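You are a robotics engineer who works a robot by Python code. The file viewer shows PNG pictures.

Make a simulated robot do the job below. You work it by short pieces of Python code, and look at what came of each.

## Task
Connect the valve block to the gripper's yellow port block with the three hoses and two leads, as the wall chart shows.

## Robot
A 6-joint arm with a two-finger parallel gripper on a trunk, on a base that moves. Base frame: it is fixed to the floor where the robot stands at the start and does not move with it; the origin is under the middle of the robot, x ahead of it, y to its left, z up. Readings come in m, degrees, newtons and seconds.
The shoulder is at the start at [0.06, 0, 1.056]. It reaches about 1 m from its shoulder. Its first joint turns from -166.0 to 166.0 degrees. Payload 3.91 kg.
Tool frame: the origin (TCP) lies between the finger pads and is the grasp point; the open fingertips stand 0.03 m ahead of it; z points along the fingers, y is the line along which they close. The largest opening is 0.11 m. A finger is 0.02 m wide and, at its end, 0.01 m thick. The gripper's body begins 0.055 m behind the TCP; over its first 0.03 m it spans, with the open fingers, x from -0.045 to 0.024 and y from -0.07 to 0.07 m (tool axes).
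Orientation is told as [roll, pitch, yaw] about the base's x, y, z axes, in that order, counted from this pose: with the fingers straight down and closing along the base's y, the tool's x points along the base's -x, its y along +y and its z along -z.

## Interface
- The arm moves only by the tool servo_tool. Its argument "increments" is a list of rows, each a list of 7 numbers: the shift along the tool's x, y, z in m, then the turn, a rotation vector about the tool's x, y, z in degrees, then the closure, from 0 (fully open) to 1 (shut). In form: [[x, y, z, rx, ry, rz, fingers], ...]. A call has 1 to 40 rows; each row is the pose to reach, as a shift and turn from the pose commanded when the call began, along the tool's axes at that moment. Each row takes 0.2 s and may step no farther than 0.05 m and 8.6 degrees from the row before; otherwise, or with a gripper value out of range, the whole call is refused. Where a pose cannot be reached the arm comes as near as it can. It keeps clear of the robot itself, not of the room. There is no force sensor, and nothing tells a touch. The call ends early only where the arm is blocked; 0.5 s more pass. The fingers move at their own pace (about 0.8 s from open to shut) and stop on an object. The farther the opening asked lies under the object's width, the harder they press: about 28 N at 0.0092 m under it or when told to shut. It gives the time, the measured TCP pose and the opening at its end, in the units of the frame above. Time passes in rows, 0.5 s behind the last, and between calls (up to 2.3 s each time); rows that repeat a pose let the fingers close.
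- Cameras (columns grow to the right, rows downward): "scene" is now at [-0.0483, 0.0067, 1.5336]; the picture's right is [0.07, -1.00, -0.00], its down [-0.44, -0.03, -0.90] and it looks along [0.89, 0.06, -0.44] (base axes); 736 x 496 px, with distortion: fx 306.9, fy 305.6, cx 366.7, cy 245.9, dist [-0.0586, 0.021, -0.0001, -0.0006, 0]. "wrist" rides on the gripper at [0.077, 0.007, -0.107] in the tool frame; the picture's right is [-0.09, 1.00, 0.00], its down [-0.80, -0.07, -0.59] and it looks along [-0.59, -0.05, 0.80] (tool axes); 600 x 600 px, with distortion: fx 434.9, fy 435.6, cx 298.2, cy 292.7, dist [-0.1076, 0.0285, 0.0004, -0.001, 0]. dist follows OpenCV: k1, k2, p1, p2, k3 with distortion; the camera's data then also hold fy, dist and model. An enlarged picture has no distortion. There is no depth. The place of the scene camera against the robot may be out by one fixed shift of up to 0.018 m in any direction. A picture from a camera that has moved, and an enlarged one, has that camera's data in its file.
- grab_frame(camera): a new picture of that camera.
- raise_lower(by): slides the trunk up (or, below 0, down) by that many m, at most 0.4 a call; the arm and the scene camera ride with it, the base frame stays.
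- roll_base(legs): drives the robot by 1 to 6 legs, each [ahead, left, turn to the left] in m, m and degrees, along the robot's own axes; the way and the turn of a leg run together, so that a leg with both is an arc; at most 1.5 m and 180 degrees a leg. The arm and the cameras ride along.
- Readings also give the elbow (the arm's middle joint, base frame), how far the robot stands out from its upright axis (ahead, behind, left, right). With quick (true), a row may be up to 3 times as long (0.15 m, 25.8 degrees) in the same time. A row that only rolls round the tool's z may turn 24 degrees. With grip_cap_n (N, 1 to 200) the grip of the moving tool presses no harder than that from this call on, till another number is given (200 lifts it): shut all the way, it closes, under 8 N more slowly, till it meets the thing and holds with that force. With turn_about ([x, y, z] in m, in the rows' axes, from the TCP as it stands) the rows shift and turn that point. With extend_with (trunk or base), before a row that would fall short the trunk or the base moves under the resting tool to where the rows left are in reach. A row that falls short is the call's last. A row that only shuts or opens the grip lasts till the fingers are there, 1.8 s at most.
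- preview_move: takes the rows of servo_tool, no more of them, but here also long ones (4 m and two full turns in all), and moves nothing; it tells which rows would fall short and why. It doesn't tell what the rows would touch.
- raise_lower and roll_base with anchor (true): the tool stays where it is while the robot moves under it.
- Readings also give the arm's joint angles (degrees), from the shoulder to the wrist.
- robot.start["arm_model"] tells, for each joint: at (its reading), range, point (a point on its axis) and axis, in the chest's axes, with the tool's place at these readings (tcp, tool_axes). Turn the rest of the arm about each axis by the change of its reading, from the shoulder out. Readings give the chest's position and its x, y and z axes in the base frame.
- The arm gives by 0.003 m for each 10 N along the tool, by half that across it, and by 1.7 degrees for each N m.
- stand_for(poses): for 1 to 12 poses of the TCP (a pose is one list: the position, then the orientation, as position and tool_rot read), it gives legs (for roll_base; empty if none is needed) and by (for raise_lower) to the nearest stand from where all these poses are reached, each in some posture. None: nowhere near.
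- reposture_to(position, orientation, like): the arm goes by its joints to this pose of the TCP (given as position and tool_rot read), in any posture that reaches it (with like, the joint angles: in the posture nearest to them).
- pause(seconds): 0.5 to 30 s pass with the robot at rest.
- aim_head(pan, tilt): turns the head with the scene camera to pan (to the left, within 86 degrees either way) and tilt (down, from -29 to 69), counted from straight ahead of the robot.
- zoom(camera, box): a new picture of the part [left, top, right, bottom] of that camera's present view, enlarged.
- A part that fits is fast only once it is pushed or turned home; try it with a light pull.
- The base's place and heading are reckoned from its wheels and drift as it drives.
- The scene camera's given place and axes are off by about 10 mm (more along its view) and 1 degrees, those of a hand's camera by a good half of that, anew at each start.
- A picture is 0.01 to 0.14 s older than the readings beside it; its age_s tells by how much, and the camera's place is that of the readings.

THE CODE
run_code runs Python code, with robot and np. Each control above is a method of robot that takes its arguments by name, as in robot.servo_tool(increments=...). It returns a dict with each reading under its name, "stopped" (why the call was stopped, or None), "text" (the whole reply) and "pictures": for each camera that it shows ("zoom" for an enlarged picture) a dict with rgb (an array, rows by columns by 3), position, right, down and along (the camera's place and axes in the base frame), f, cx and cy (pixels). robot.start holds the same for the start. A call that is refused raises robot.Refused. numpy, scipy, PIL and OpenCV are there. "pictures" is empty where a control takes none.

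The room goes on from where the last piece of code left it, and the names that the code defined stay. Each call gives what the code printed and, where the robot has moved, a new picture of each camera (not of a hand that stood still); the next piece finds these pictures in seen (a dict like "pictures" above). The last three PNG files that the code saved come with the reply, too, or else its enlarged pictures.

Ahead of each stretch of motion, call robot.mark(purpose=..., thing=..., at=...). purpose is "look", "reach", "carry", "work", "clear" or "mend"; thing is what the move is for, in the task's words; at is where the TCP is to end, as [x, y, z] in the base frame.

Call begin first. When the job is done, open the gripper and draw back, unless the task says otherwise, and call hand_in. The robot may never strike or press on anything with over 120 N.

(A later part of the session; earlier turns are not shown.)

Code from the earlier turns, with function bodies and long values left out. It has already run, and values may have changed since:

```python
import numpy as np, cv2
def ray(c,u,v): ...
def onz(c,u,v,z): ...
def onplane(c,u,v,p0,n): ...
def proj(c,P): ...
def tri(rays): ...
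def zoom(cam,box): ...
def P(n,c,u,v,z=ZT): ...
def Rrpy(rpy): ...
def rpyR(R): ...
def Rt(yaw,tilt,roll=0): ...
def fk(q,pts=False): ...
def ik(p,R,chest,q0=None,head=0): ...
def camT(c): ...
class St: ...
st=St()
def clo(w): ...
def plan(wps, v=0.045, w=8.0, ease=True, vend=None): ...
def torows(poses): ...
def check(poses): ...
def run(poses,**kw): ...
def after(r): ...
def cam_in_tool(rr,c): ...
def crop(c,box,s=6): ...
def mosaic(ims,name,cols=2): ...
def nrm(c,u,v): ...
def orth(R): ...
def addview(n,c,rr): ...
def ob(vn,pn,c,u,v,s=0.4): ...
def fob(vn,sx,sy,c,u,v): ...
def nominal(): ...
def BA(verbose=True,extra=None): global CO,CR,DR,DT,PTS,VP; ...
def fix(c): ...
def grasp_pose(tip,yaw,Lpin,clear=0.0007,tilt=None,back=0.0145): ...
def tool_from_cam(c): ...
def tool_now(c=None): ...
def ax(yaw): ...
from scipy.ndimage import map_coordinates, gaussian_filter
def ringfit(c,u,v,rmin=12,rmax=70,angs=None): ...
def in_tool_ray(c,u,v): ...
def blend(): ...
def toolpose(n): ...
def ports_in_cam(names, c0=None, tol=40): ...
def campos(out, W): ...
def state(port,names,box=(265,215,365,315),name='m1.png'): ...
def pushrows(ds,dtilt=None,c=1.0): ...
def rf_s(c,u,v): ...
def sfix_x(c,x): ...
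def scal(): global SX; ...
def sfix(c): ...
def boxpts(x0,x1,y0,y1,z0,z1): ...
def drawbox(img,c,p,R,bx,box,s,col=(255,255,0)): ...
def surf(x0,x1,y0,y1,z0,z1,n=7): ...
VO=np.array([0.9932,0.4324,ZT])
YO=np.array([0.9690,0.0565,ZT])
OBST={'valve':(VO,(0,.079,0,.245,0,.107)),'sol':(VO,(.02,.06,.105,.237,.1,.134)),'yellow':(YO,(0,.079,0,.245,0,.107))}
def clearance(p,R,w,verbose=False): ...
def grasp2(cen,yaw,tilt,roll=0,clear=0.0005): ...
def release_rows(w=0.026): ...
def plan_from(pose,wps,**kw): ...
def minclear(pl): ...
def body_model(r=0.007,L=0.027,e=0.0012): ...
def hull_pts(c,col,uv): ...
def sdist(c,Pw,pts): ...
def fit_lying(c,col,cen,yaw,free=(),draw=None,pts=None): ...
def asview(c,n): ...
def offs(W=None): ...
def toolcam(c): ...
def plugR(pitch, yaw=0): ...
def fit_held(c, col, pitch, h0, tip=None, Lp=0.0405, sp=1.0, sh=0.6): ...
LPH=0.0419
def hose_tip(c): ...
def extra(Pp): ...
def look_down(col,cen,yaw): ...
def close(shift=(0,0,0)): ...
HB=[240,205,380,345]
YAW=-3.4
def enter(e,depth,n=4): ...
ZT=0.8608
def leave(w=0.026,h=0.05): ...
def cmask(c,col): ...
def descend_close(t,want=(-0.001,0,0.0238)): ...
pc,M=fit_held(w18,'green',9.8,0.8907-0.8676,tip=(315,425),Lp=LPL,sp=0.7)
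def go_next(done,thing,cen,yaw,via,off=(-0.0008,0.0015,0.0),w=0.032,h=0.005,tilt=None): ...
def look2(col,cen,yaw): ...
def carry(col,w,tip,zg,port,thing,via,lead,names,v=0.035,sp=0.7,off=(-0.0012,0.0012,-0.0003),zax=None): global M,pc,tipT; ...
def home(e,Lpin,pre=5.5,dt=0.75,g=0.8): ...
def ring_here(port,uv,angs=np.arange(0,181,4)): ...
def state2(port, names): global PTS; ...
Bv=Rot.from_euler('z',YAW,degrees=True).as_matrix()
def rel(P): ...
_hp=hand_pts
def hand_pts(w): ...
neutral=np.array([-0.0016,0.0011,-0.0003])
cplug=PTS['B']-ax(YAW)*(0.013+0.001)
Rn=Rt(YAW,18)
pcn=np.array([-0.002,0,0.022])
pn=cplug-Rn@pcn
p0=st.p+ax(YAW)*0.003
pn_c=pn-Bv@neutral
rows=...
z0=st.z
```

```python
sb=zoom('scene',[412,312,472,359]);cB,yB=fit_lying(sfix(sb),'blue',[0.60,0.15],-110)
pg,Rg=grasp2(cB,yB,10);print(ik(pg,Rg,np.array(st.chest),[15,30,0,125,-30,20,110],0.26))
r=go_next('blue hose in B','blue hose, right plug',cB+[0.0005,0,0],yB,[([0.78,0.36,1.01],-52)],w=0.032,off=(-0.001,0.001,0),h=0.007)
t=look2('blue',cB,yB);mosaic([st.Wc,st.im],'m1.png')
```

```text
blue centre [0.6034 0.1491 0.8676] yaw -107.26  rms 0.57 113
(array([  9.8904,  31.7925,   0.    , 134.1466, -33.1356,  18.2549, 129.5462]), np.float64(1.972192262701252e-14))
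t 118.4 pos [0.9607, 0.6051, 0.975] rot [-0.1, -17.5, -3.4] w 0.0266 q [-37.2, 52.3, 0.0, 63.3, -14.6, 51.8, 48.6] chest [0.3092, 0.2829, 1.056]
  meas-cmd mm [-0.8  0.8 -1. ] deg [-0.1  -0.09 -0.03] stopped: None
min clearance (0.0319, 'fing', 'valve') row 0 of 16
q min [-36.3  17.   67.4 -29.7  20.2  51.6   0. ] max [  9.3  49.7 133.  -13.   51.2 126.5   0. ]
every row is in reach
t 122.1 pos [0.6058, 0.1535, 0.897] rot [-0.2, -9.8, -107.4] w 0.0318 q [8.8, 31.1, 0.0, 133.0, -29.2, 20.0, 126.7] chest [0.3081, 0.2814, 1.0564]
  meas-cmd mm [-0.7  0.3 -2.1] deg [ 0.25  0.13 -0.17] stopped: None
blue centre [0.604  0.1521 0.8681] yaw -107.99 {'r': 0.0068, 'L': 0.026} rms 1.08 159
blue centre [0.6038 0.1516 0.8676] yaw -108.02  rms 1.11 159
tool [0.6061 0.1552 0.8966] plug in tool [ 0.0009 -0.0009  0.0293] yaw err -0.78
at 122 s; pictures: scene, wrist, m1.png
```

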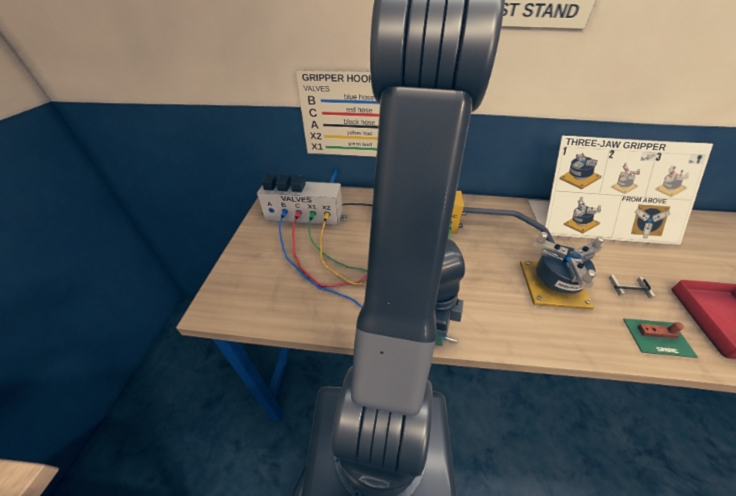

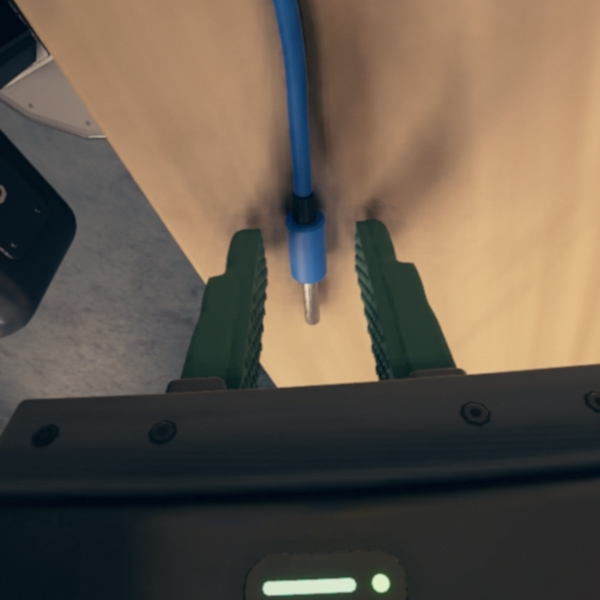

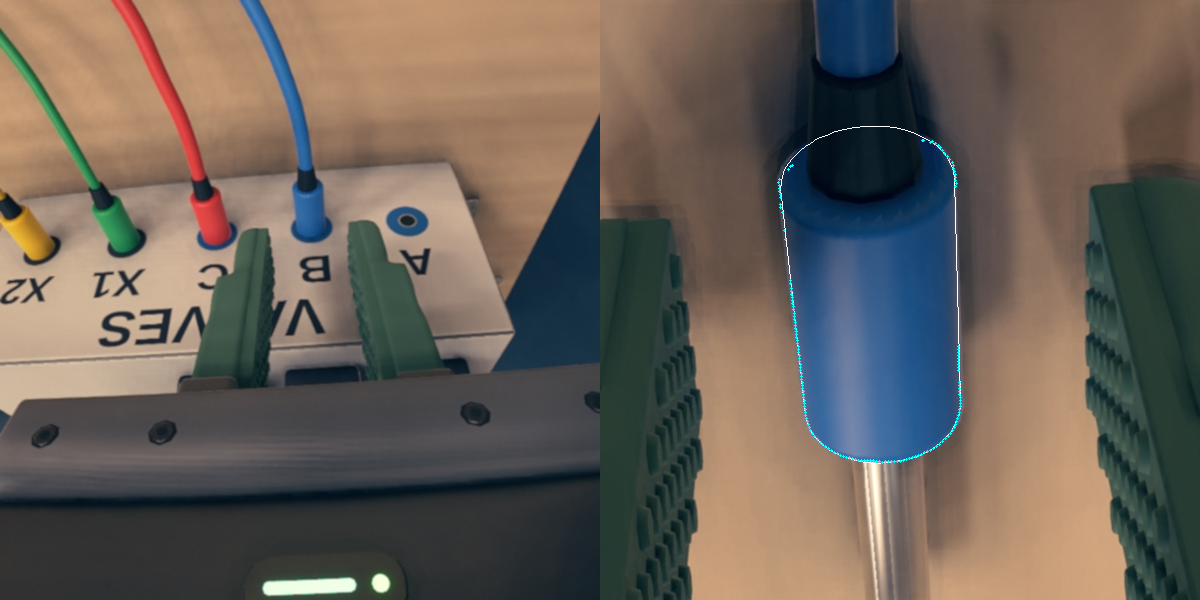

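```python
WcB=st.Wc
r=descend_close(t,want=(-0.0012,0,0.0233))
w23=zoom('wrist',HB);mosaic([w23],'m1.png');pm,Rm=tool_now();print(pm);zg=(pm[2]+st.mp[2])/2
```

```text
shift mm [-0.5776  1.2137 -6.2912]
t 124.3 pos [0.6053, 0.1553, 0.8922] rot [-0.1, -10.3, -107.4] w 0.0127 q [8.7, 32.1, 0.0, 134.1, -33.9, 18.5, 131.6] chest [0.308, 0.2811, 1.0565]
  meas-cmd mm [-0.6  0.9 -0.6] deg [-0.26  0.18 -0.16] stopped: None
[0.6049 0.1567 0.8918]
at 124 s; pictures: scene, wrist, m1.png
```

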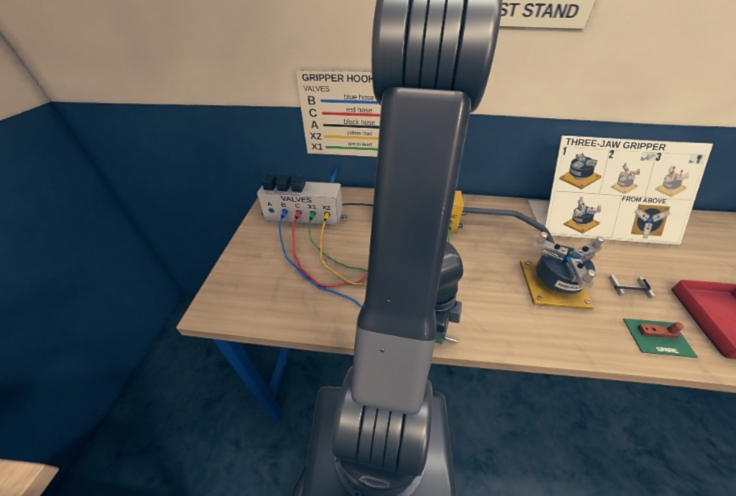

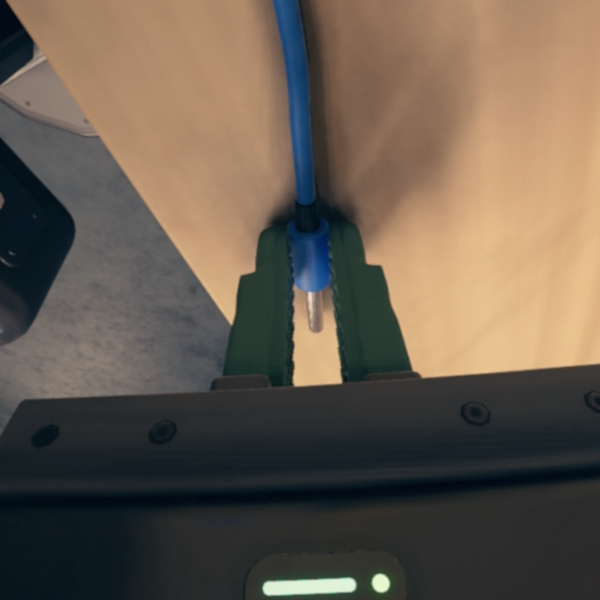

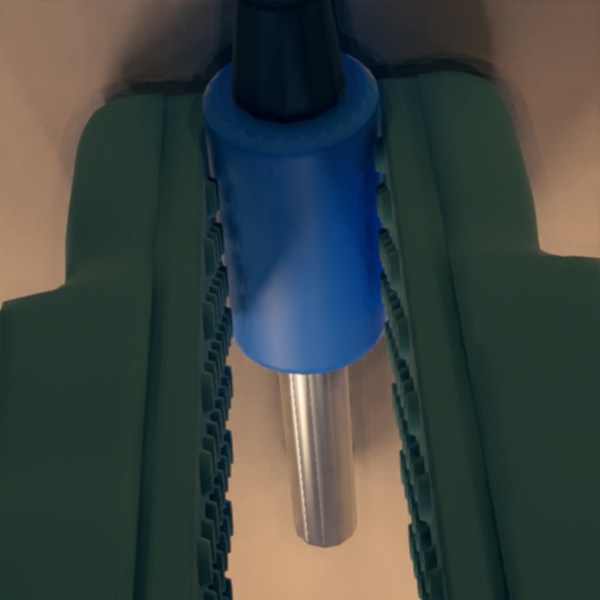

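```python
e=carry('blue',w23,(324,547),zg,'OPEN','blue hose to OPEN',[(st.p+[0.014,0.008,0.05],-95),([0.77,0.225,0.995],-35),(lambda t:t+[-0.04,-0.002,0.025],-6)],False,['OPEN','BLOW'],v=0.042,off=(-0.0015,0.001,-0.0008))
```

```text
held: centre [0.0006 0.0001 0.0242] pitch 9.94 yaw -0.25 dh 0.53 tip res [ 0.6 -0.3]
tipT [-0.0413 -0.0001  0.0315]
min clearance (0.0306, 'box', 'yellow') row 14 of 15
q min [ -6.6  18.7  83.8 -25.5  23.5  11.4   0. ] max [  7.4  45.2 132.   -2.4  41.2 119.4   0. ]
every row is in reach
tip gap [158, 126, 92, 57, 22, 10]
t 128.4 pos [0.9258, 0.2748, 0.9315] rot [-0.1, -10.1, -3.7] w 0.0127 q [-6.3, 44.7, 0.0, 84.4, -2.9, 41.0, 12.3] chest [0.3098, 0.2814, 1.0563]
  meas-cmd mm [-1.2  2.3  1.4] deg [-0.11 -0.16 -0.32] stopped: None
n 2 port-tip mm [ 9.39  0.66 -1.65]  seen-cmd mm [-1.    0.54  0.72] rpy [ -0.12 -10.09  -3.68]
['OPEN', 'BLOW']
at 128 s; pictures: scene, wrist, m1.png
```

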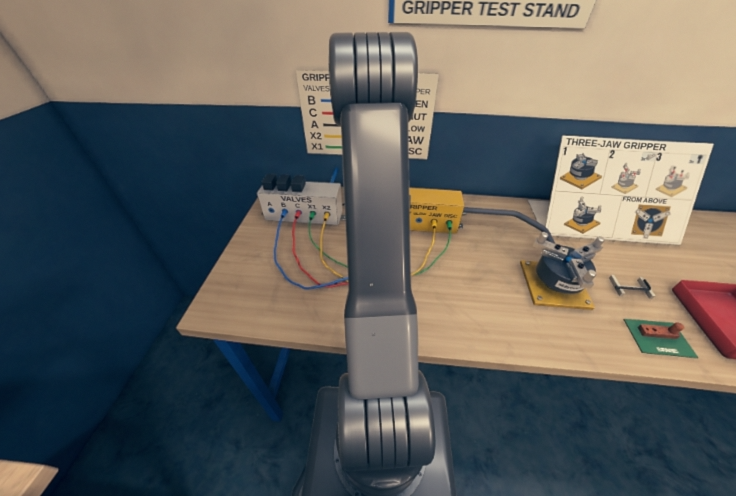

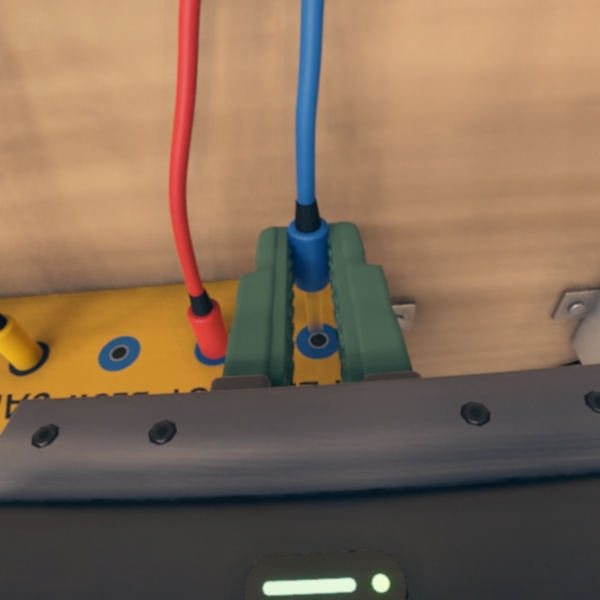

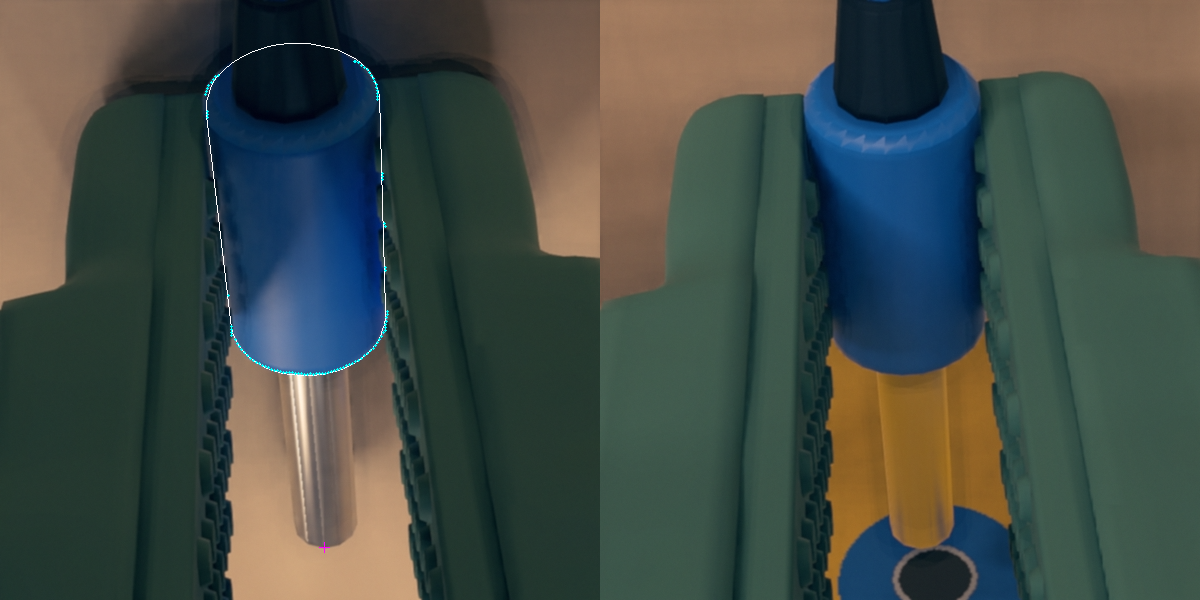

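```python
robot.mark(purpose='work',thing='blue hose into OPEN',at=(st.p+ax(YAW)*0.04).tolist())
r=enter([e[0],0.5,-0.95],3.5)
e=state('OPEN',['BLOW'],box=HB)
```

```text
t 129.7 pos [0.9389, 0.2738, 0.929] rot [-0.1, -10.1, -3.2] w 0.0127 q [-6.1, 46.1, 0.0, 81.8, -2.6, 42.2, 11.4] chest [0.3096, 0.2815, 1.0564]
  meas-cmd mm [-1.   1.5 -0.1] deg [-0.11 -0.16  0.18] stopped: None
n 1 port-tip mm [-3.97 -0.01  0.08]  seen-cmd mm [-0.56  0.34 -0.08] rpy [ -0.14 -10.13  -3.2 ]
at 130 s; pictures: scene, wrist, m1.png
```

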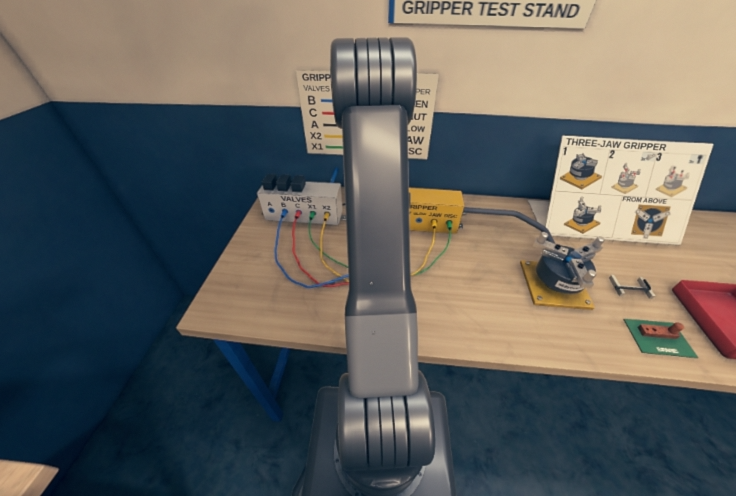

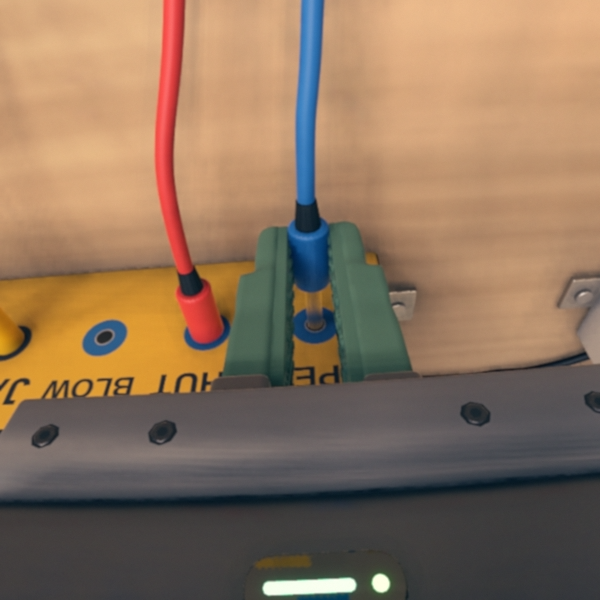

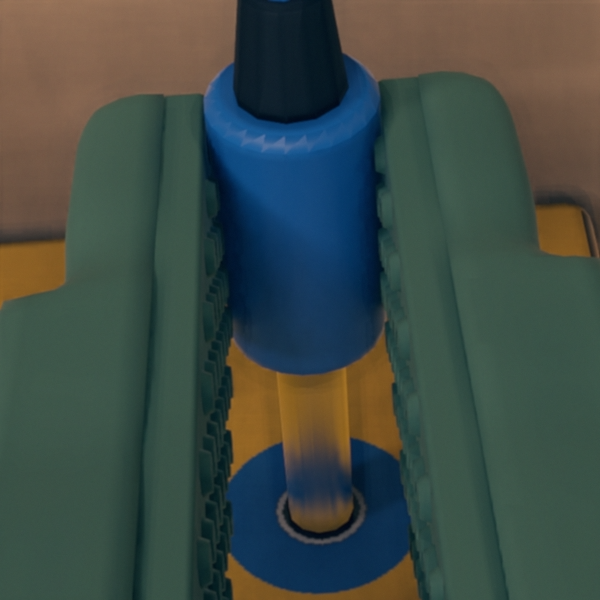

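```python
r=home([e[0],0,0],30.3,7.0,dt=0.75)
e=state('OPEN',['BLOW'],box=HB)
```

```text
t 131.3 pos [0.9645, 0.2724, 0.9293] rot [0.0, -9.7, -3.2] w 0.0127 q [-5.6, 48.9, 0.0, 75.9, -2.3, 45.7, 10.5] chest [0.3069, 0.2819, 1.056]
  meas-cmd mm [-8.7  2.1  0.2] deg [0.06 0.98 0.2 ] stopped: None
n 1 port-tip mm [-29.3   -0.3   -0.69]  seen-cmd mm [-8.37  0.61  1.03] rpy [-0.07 -9.7  -3.23]
at 131 s; pictures: scene, wrist, m1.png
```

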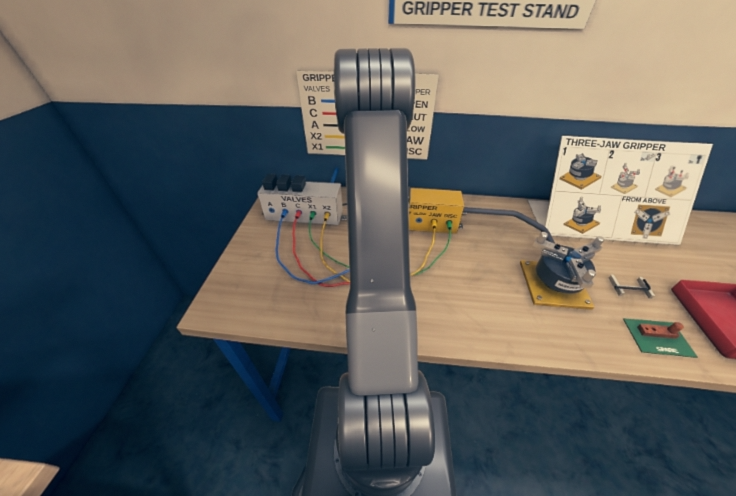

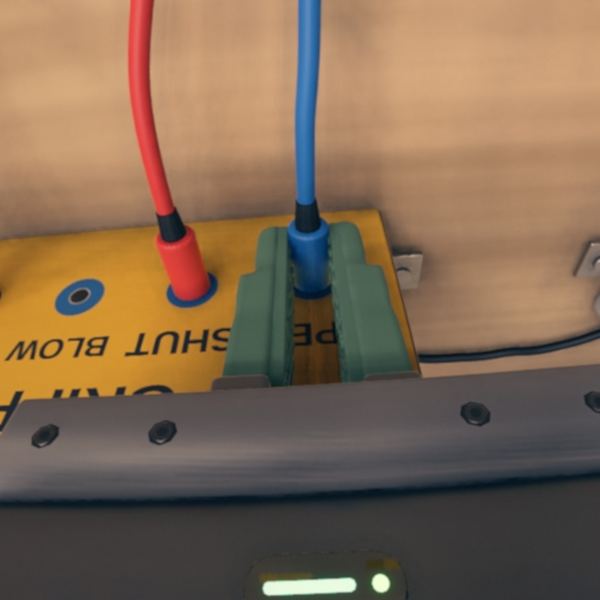

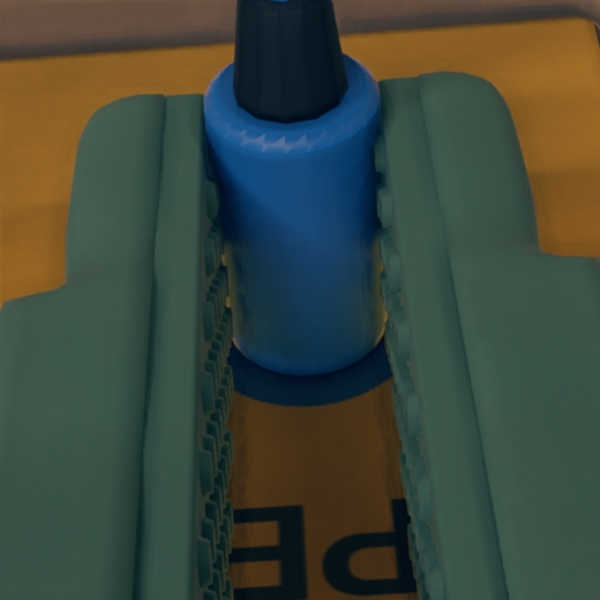

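```python
z0=st.z
r=run(pushrows([-0.005,-0.009,-0.0108],[-0.4,-0.9,-1.2]))
e=state('OPEN',['BLOW'],box=HB);Wg=st.W;wg=zoom('wrist',[400,220,600,420]);mosaic([z0,st.z,wg],'m1.png',cols=3)
```

```text
t 132.0 pos [0.9643, 0.2724, 0.9291] rot [0.0, -10.2, -3.2] w 0.0127 q [-5.7, 48.3, 0.0, 76.8, -2.4, 44.7, 10.7] chest [0.3101, 0.2822, 1.0549]
  meas-cmd mm [ 1.9  1.5 -0. ] deg [-0.04 -0.71  0.2 ] stopped: None
n 1 port-tip mm [-29.14  -0.33  -0.87]  seen-cmd mm [2.04 0.58 0.78] rpy [ -0.04 -10.24  -3.17]
at 132 s; pictures: scene, wrist, m1.png
```

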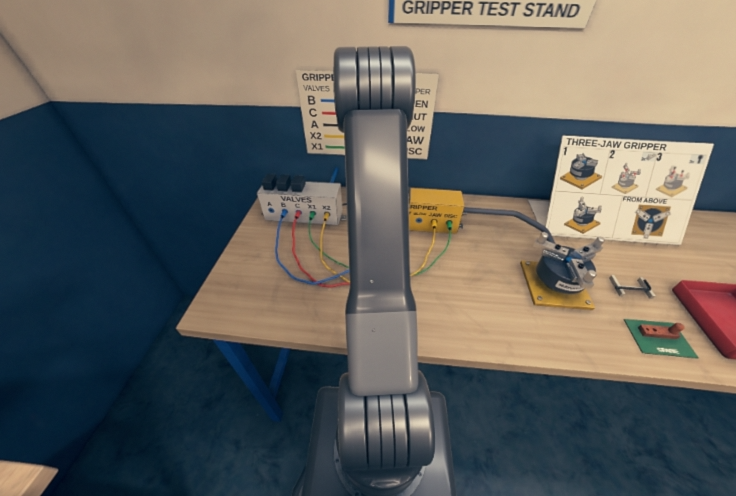

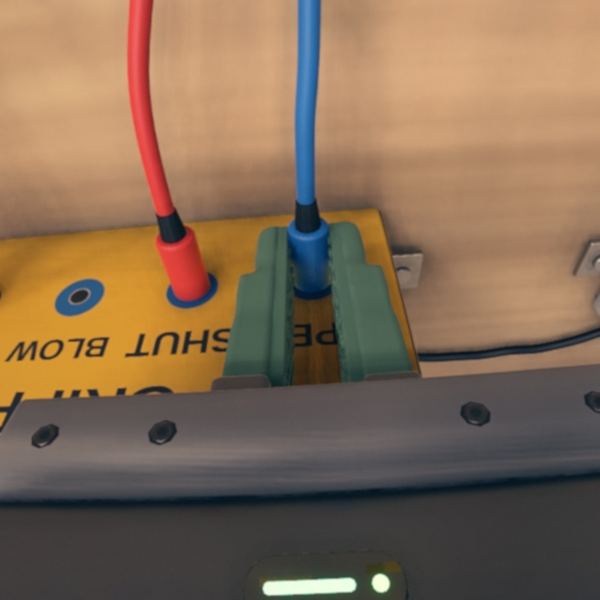

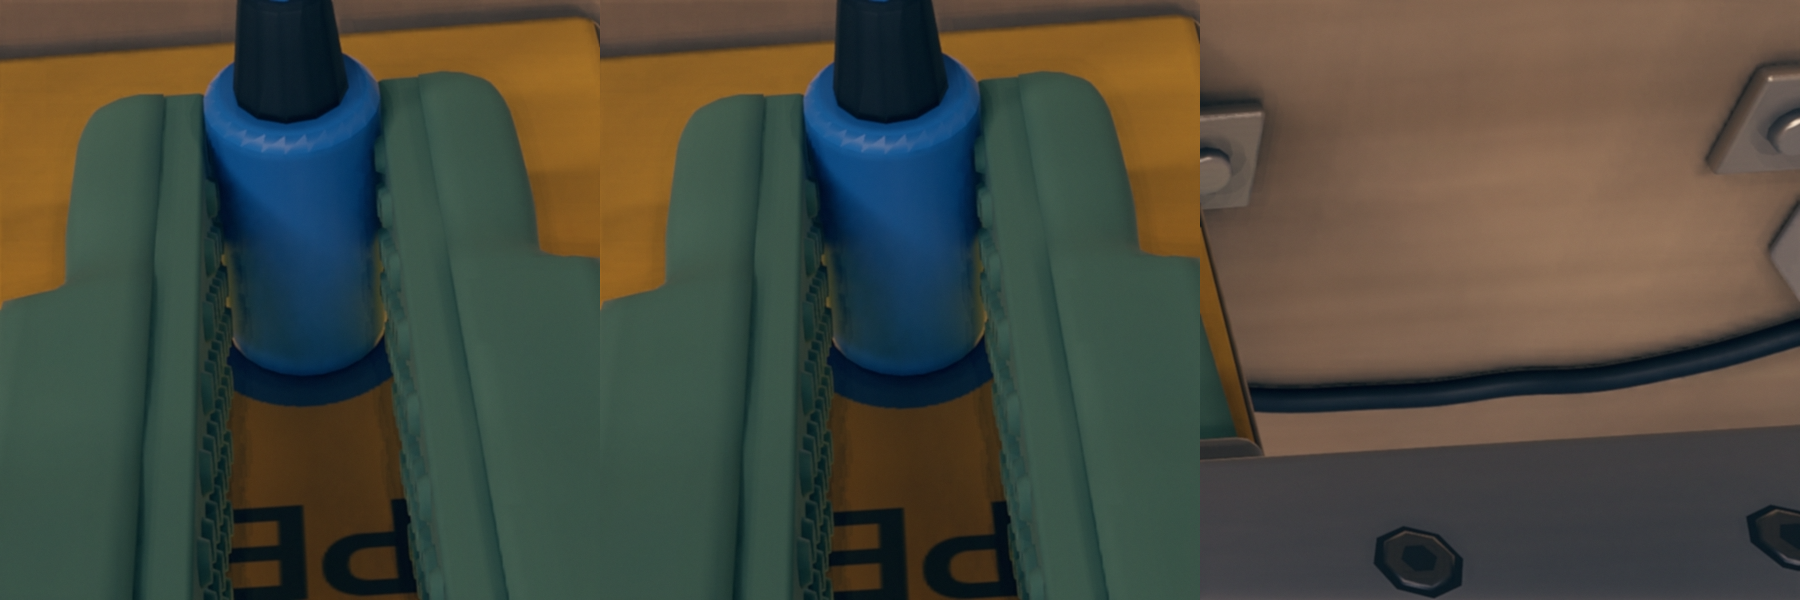

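```python
z0=st.z
r=run(pushrows([-0.0014],[-0.4]))
e=state('OPEN',['BLOW'],box=HB);mosaic([z0,st.z],'m1.png')
def ringedge(z):
    g=z['rgb'][380:460,300:316].astype(float).mean(1);d=np.diff(gaussian_filter(g[:,0],1.0));i=int(np.argmax(d));w=d[i-3:i+4];return 380.5+i+(w@np.arange(-3,4))/w.sum()
print(ringedge(z0),ringedge(st.z))
```

```text
t 132.6 pos [0.964, 0.2722, 0.9308] rot [-0.3, -10.0, -3.1] w 0.0127 q [-5.8, 48.2, 0.0, 77.1, -2.6, 44.7, 11.0] chest [0.3104, 0.282, 1.0549]
  meas-cmd mm [3.  1.2 1.7] deg [-0.35 -0.9   0.25] stopped: None
n 1 port-tip mm [-27.93  -0.32  -0.62]  seen-cmd mm [2.32 0.68 0.71] rpy [ -0.29 -10.01  -3.14]
407.73969296958 417.1383715675252
at 133 s; pictures: scene, wrist, m1.png
```

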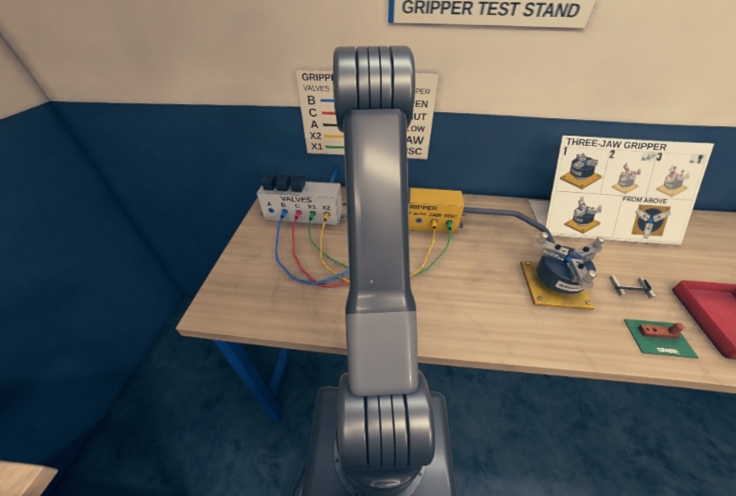

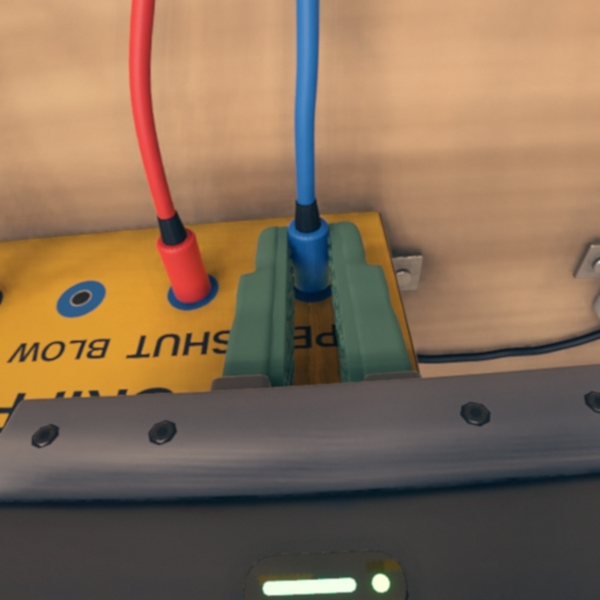

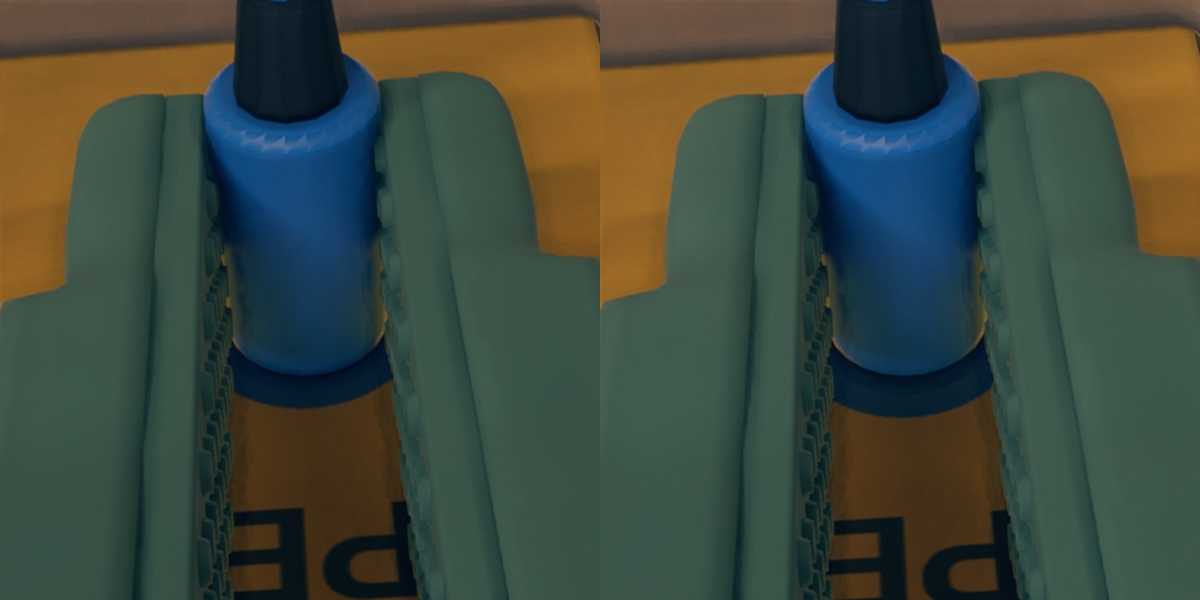

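```python
robot.mark(purpose='mend',thing='blue hose at OPEN, drawn clear to press home again',at=(st.p-ax(YAW)*0.032).tolist())
Rn=Rt(YAW,10.0);p0=st.p+ax(YAW)*0.001
rows=[(p0+ax(YAW)*0.001,Rn,clo(0.019)),(p0,Rn,clo(0.019)),(p0,Rn,1.0),(p0,Rn,1.0),(p0,Rn,1.0)]
r=run(rows)
e=state('OPEN',['BLOW'],box=HB);z0=st.z
r=run([(p0-ax(YAW)*d,Rn,1.0) for d in (0.004,0.009,0.015,0.022,0.028,0.032)])
e=state('OPEN',['BLOW','OPEN'],box=HB);mosaic([z0,st.z],'m1.png')
```

```text
t 134.2 pos [0.9601, 0.2712, 0.9277] rot [0.2, -9.9, -3.3] w 0.0126 q [-5.6, 48.3, 0.0, 77.3, -1.9, 44.6, 10.3] chest [0.3093, 0.2801, 1.0554]
  meas-cmd mm [-1.9  0.2 -1.4] deg [0.2  0.09 0.13] stopped: None
n 1 port-tip mm [-25.58   0.11   1.19]  seen-cmd mm [-0.98  0.13 -1.02] rpy [ 0.19 -9.91 -3.32]
t 135.7 pos [0.9292, 0.2742, 0.9273] rot [0.2, -10.0, -3.3] w 0.0127 q [-6.1, 45.3, 0.0, 83.7, -2.2, 41.1, 11.1] chest [0.309, 0.2802, 1.0554]
  meas-cmd mm [-0.8  1.3 -1.8] deg [ 0.2  -0.01  0.13] stopped: None
n 2 port-tip mm [6.65 0.71 2.03]  seen-cmd mm [-1.24 -0.49 -1.9 ] rpy [ 0.19 -9.97 -3.29]
at 136 s; pictures: scene, wrist, m1.png
```

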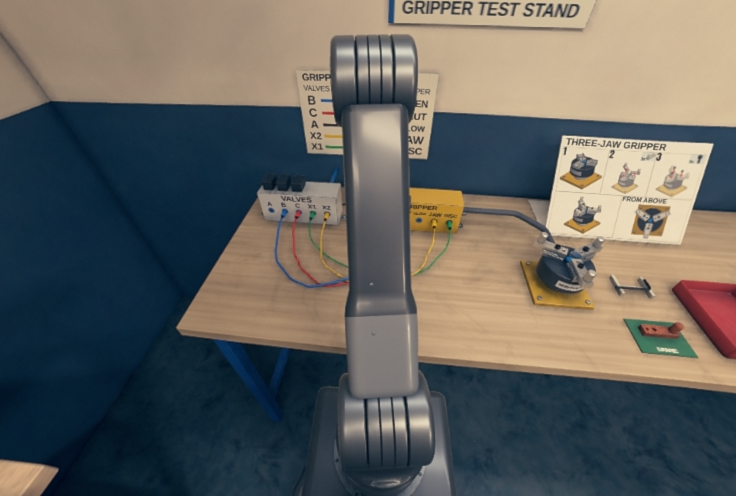

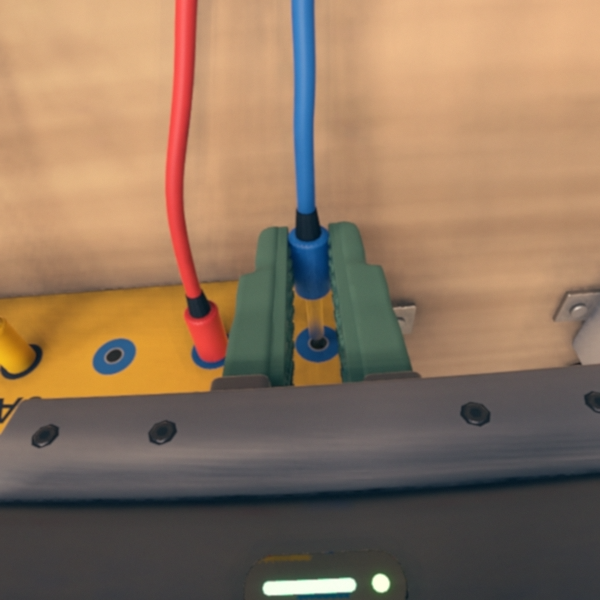

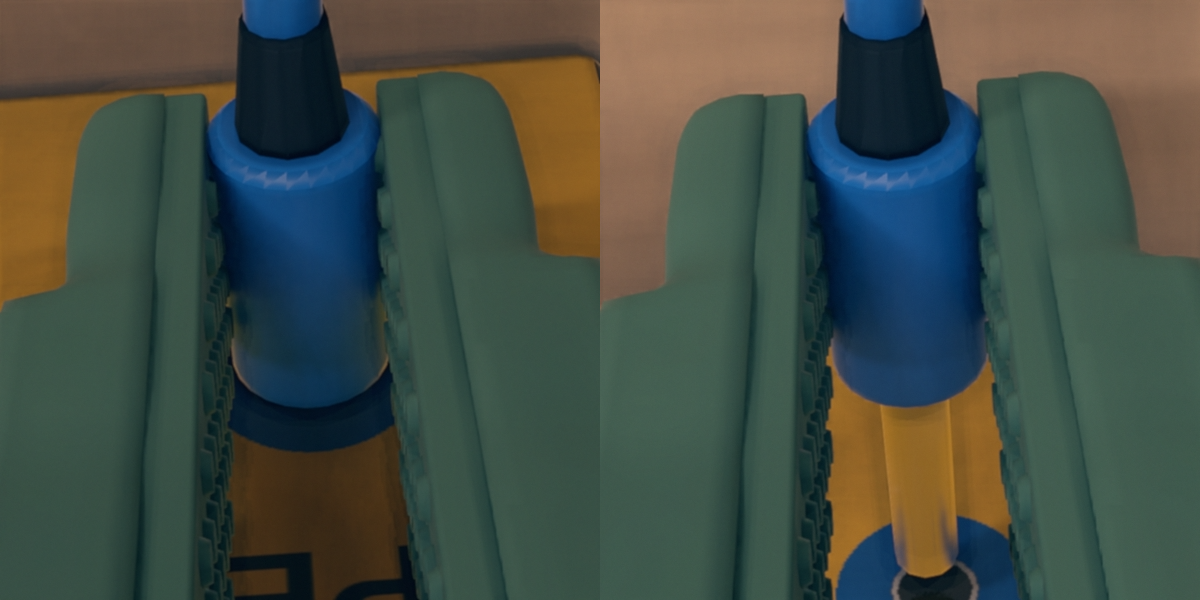

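```python
pc,M=fit_held(st.z,'blue',9.9,0.0227,tip=(325,577),Lp=LPH,sp=0.7);tipT=pc+M[:,0]*0.0425;print(tipT)
e=state('OPEN',['BLOW'],box=HB)
robot.mark(purpose='work',thing='blue hose into OPEN',at=(st.p+ax(YAW)*0.034).tolist())
r=enter([3.6,0.45,0.35],3.5,n=3)
e=state('OPEN',['BLOW'],box=HB)
```

```text
held: centre [-0.0021 -0.0001  0.0233] pitch 9.36 yaw -0.24 dh 0.13 tip res [ 0.3 -0.9]
[-0.044  -0.0002  0.0302]
n 1 port-tip mm [4.3  0.72 0.01]  seen-cmd mm [-1.35 -0.37 -1.67] rpy [ 0.19 -9.97 -3.29]
t 136.5 pos [0.9356, 0.2739, 0.9291] rot [0.2, -9.9, -3.3] w 0.0127 q [-6.0, 45.8, 0.0, 82.3, -2.2, 42.0, 11.1] chest [0.3094, 0.2801, 1.0554]
  meas-cmd mm [-1.6  1.  -0.4] deg [0.2  0.09 0.13] stopped: None
n 1 port-tip mm [-2.44 -0.31 -0.94]  seen-cmd mm [-1.71  0.19 -1.04] rpy [ 0.19 -9.93 -3.27]
at 137 s; pictures: scene, wrist, m1.png
```

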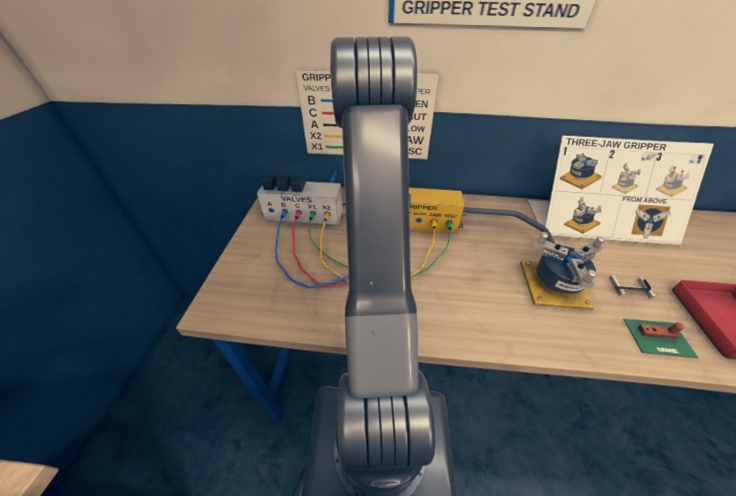

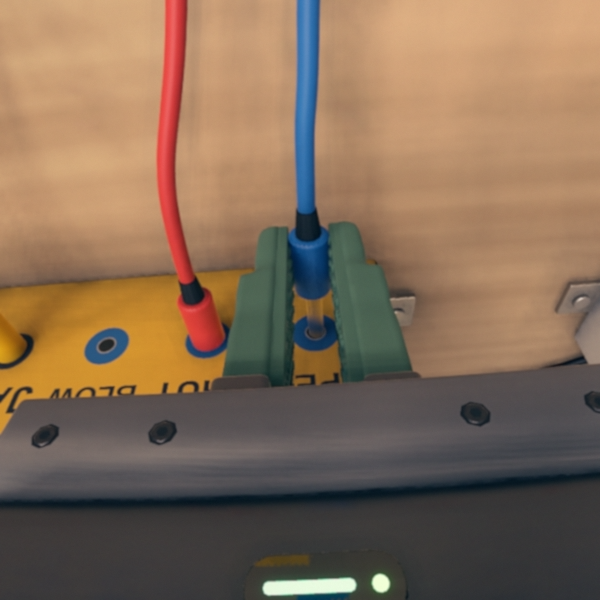

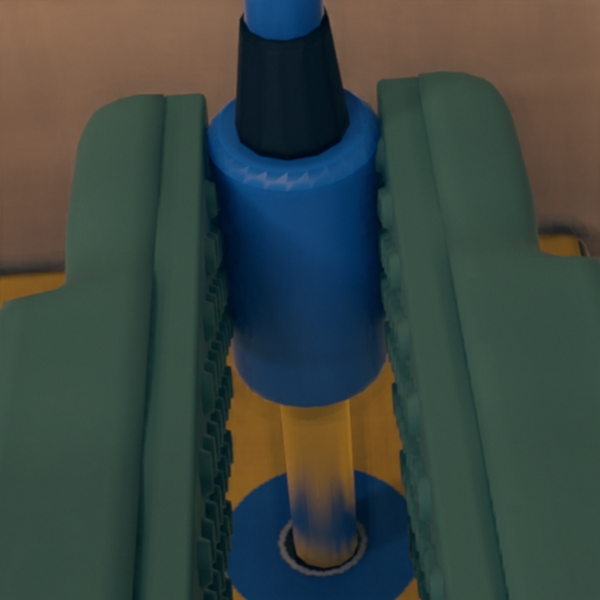

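```python
r=home([-2.8,-0.35,-0.5],30.3,11.0,dt=0.6)
e=state('OPEN',['BLOW'],box=HB)
def edges(z,col=300):
    g=z['rgb'][:,col:col+16].astype(float).mean(1);return g
print(ringedge(st.z))
```

```text
t 138.2 pos [0.964, 0.2721, 0.9295] rot [-0.2, -8.9, -3.2] w 0.0128 q [-5.6, 49.2, 0.0, 75.5, -2.3, 46.5, 10.5] chest [0.3064, 0.2817, 1.0562]
  meas-cmd mm [-11.6   1.8   0.4] deg [-0.1   1.71  0.17] stopped: None
n 1 port-tip mm [-29.52   0.1   -0.28]  seen-cmd mm [-12.73   0.24  -0.45] rpy [-0.26 -8.92 -3.19]
437.4078082812032
at 138 s; pictures: scene, wrist, m1.png
```

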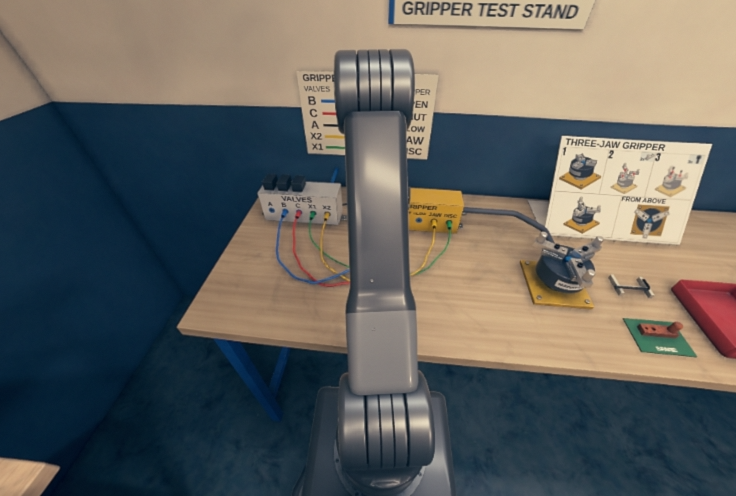

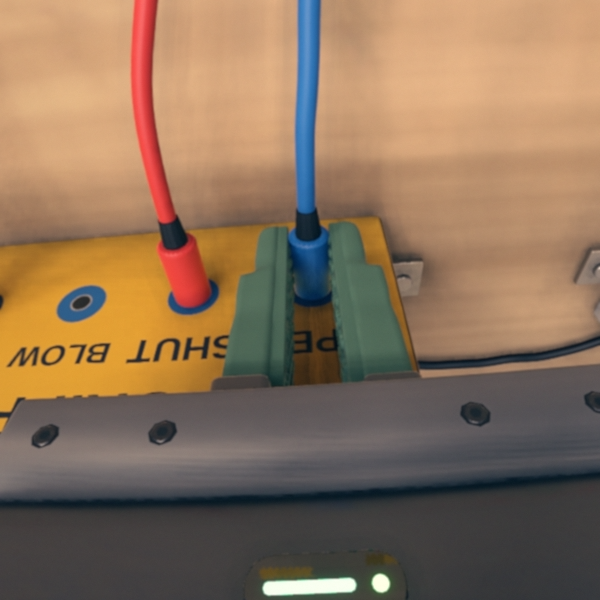

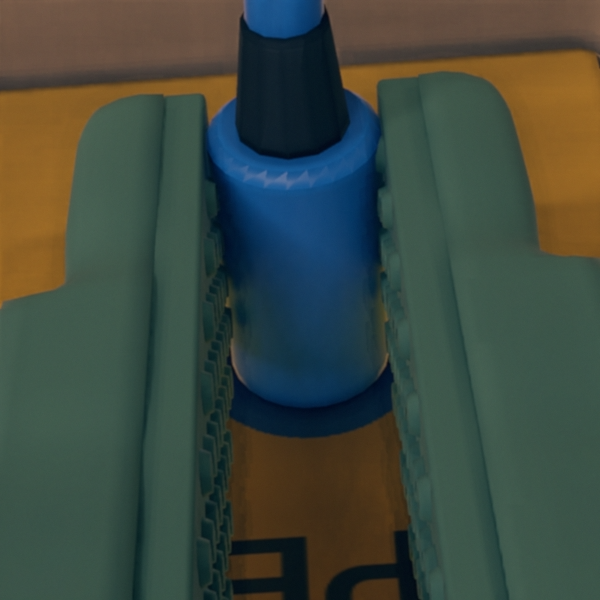

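```python
z0=st.z
r=run(pushrows([-0.006,-0.011,-0.014,-0.016],[-0.7,-1.3,-1.8,-2.1]))
e=state('OPEN',['BLOW'],box=HB);mosaic([z0,st.z],'m1.png');print(ringedge(z0),ringedge(st.z))
```

```text
t 139.4 pos [0.9635, 0.2722, 0.9295] rot [-0.1, -8.9, -3.3] w 0.0127 q [-5.7, 48.4, 0.0, 76.7, -2.3, 45.9, 10.9] chest [0.3107, 0.2823, 1.0555]
  meas-cmd mm [3.9 0.9 0.4] deg [-0.12 -0.39  0.08] stopped: None
n 1 port-tip mm [-29.02   0.09  -0.28]  seen-cmd mm [ 2.76  0.34 -0.47] rpy [-0.15 -8.94 -3.37]
437.4078082812032 440.727019191965
at 139 s; pictures: scene, wrist, m1.png
```

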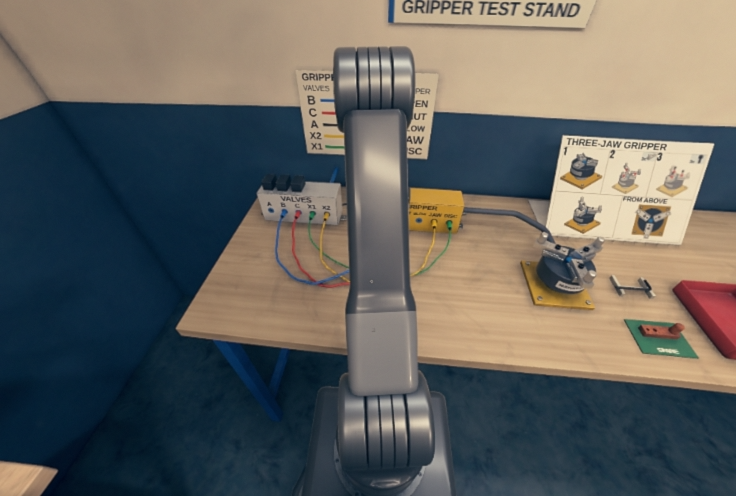

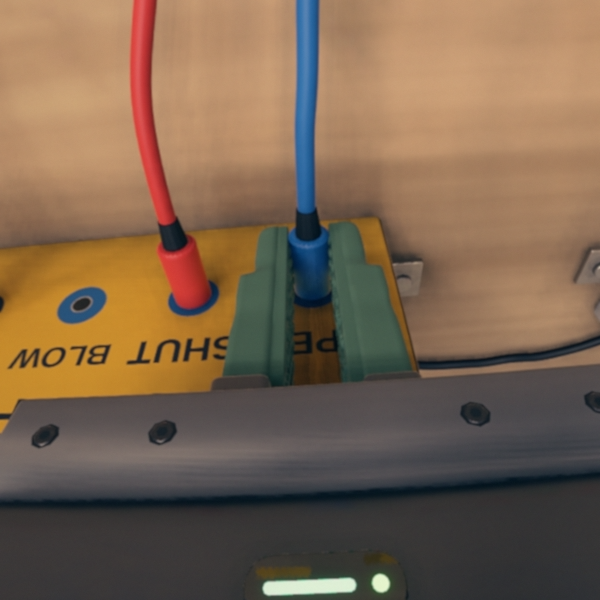

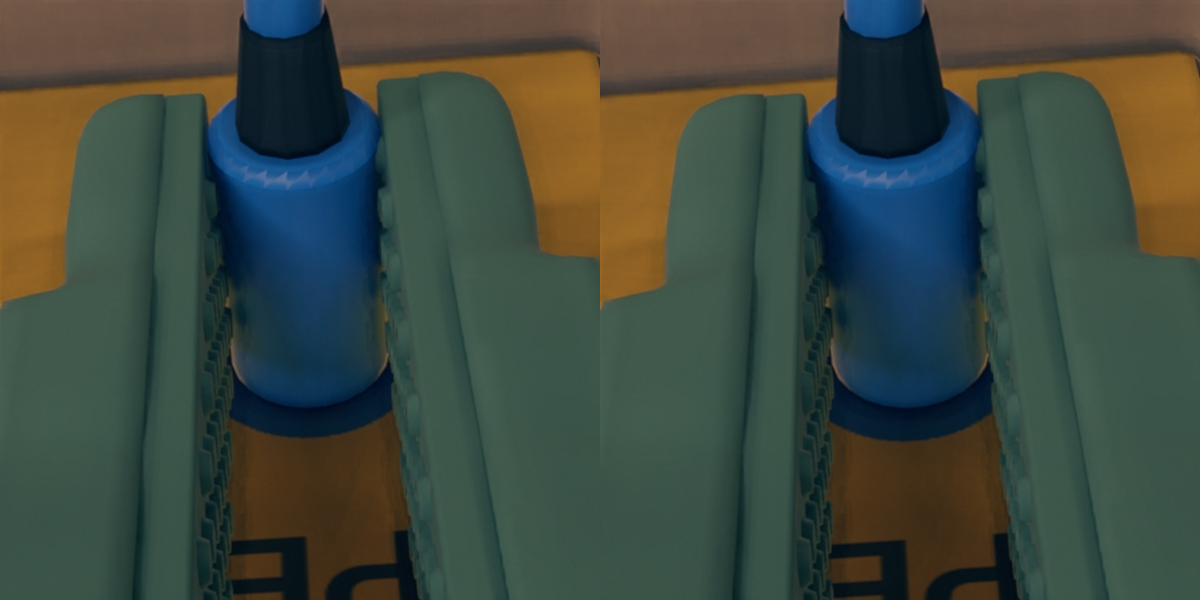

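```python
r=run(pushrows([0.005,0.009,0.012,0.013],[0.7,1.3,1.8,1.9]))
e=state('OPEN',['BLOW'],box=HB);z0=st.z
r=run(pushrows([-0.005,-0.009,-0.0103],[-0.6,-1.1,-1.3]))
e=state('OPEN',['BLOW'],box=HB);mosaic([z0,st.z],'m1.png');print(ringedge(z0),ringedge(st.z))
```

```text
t 140.3 pos [0.964, 0.272, 0.9295] rot [-0.1, -9.0, -3.2] w 0.0127 q [-5.5, 49.1, 0.0, 75.6, -1.9, 46.5, 10.3] chest [0.3074, 0.2814, 1.0551]
  meas-cmd mm [-8.6  1.5  0.4] deg [-0.02  1.4   0.18] stopped: None
n 1 port-tip mm [-29.34  -0.02  -0.29]  seen-cmd mm [-9.94  0.29 -0.51] rpy [-0.05 -9.   -3.25]
t 141.1 pos [0.9639, 0.272, 0.9294] rot [0.0, -9.2, -3.3] w 0.0127 q [-5.6, 48.6, 0.0, 76.4, -1.9, 45.8, 10.4] chest [0.3102, 0.281, 1.0547]
  meas-cmd mm [1.6 0.9 0.3] deg [-0.01 -0.1   0.1 ] stopped: None
n 1 port-tip mm [-29.24  -0.17  -0.53]  seen-cmd mm [ 0.18  0.45 -0.44] rpy [ 0.   -9.21 -3.29]
437.6759812379863 438.3840964779043
at 141 s; pictures: scene, wrist, m1.png
```

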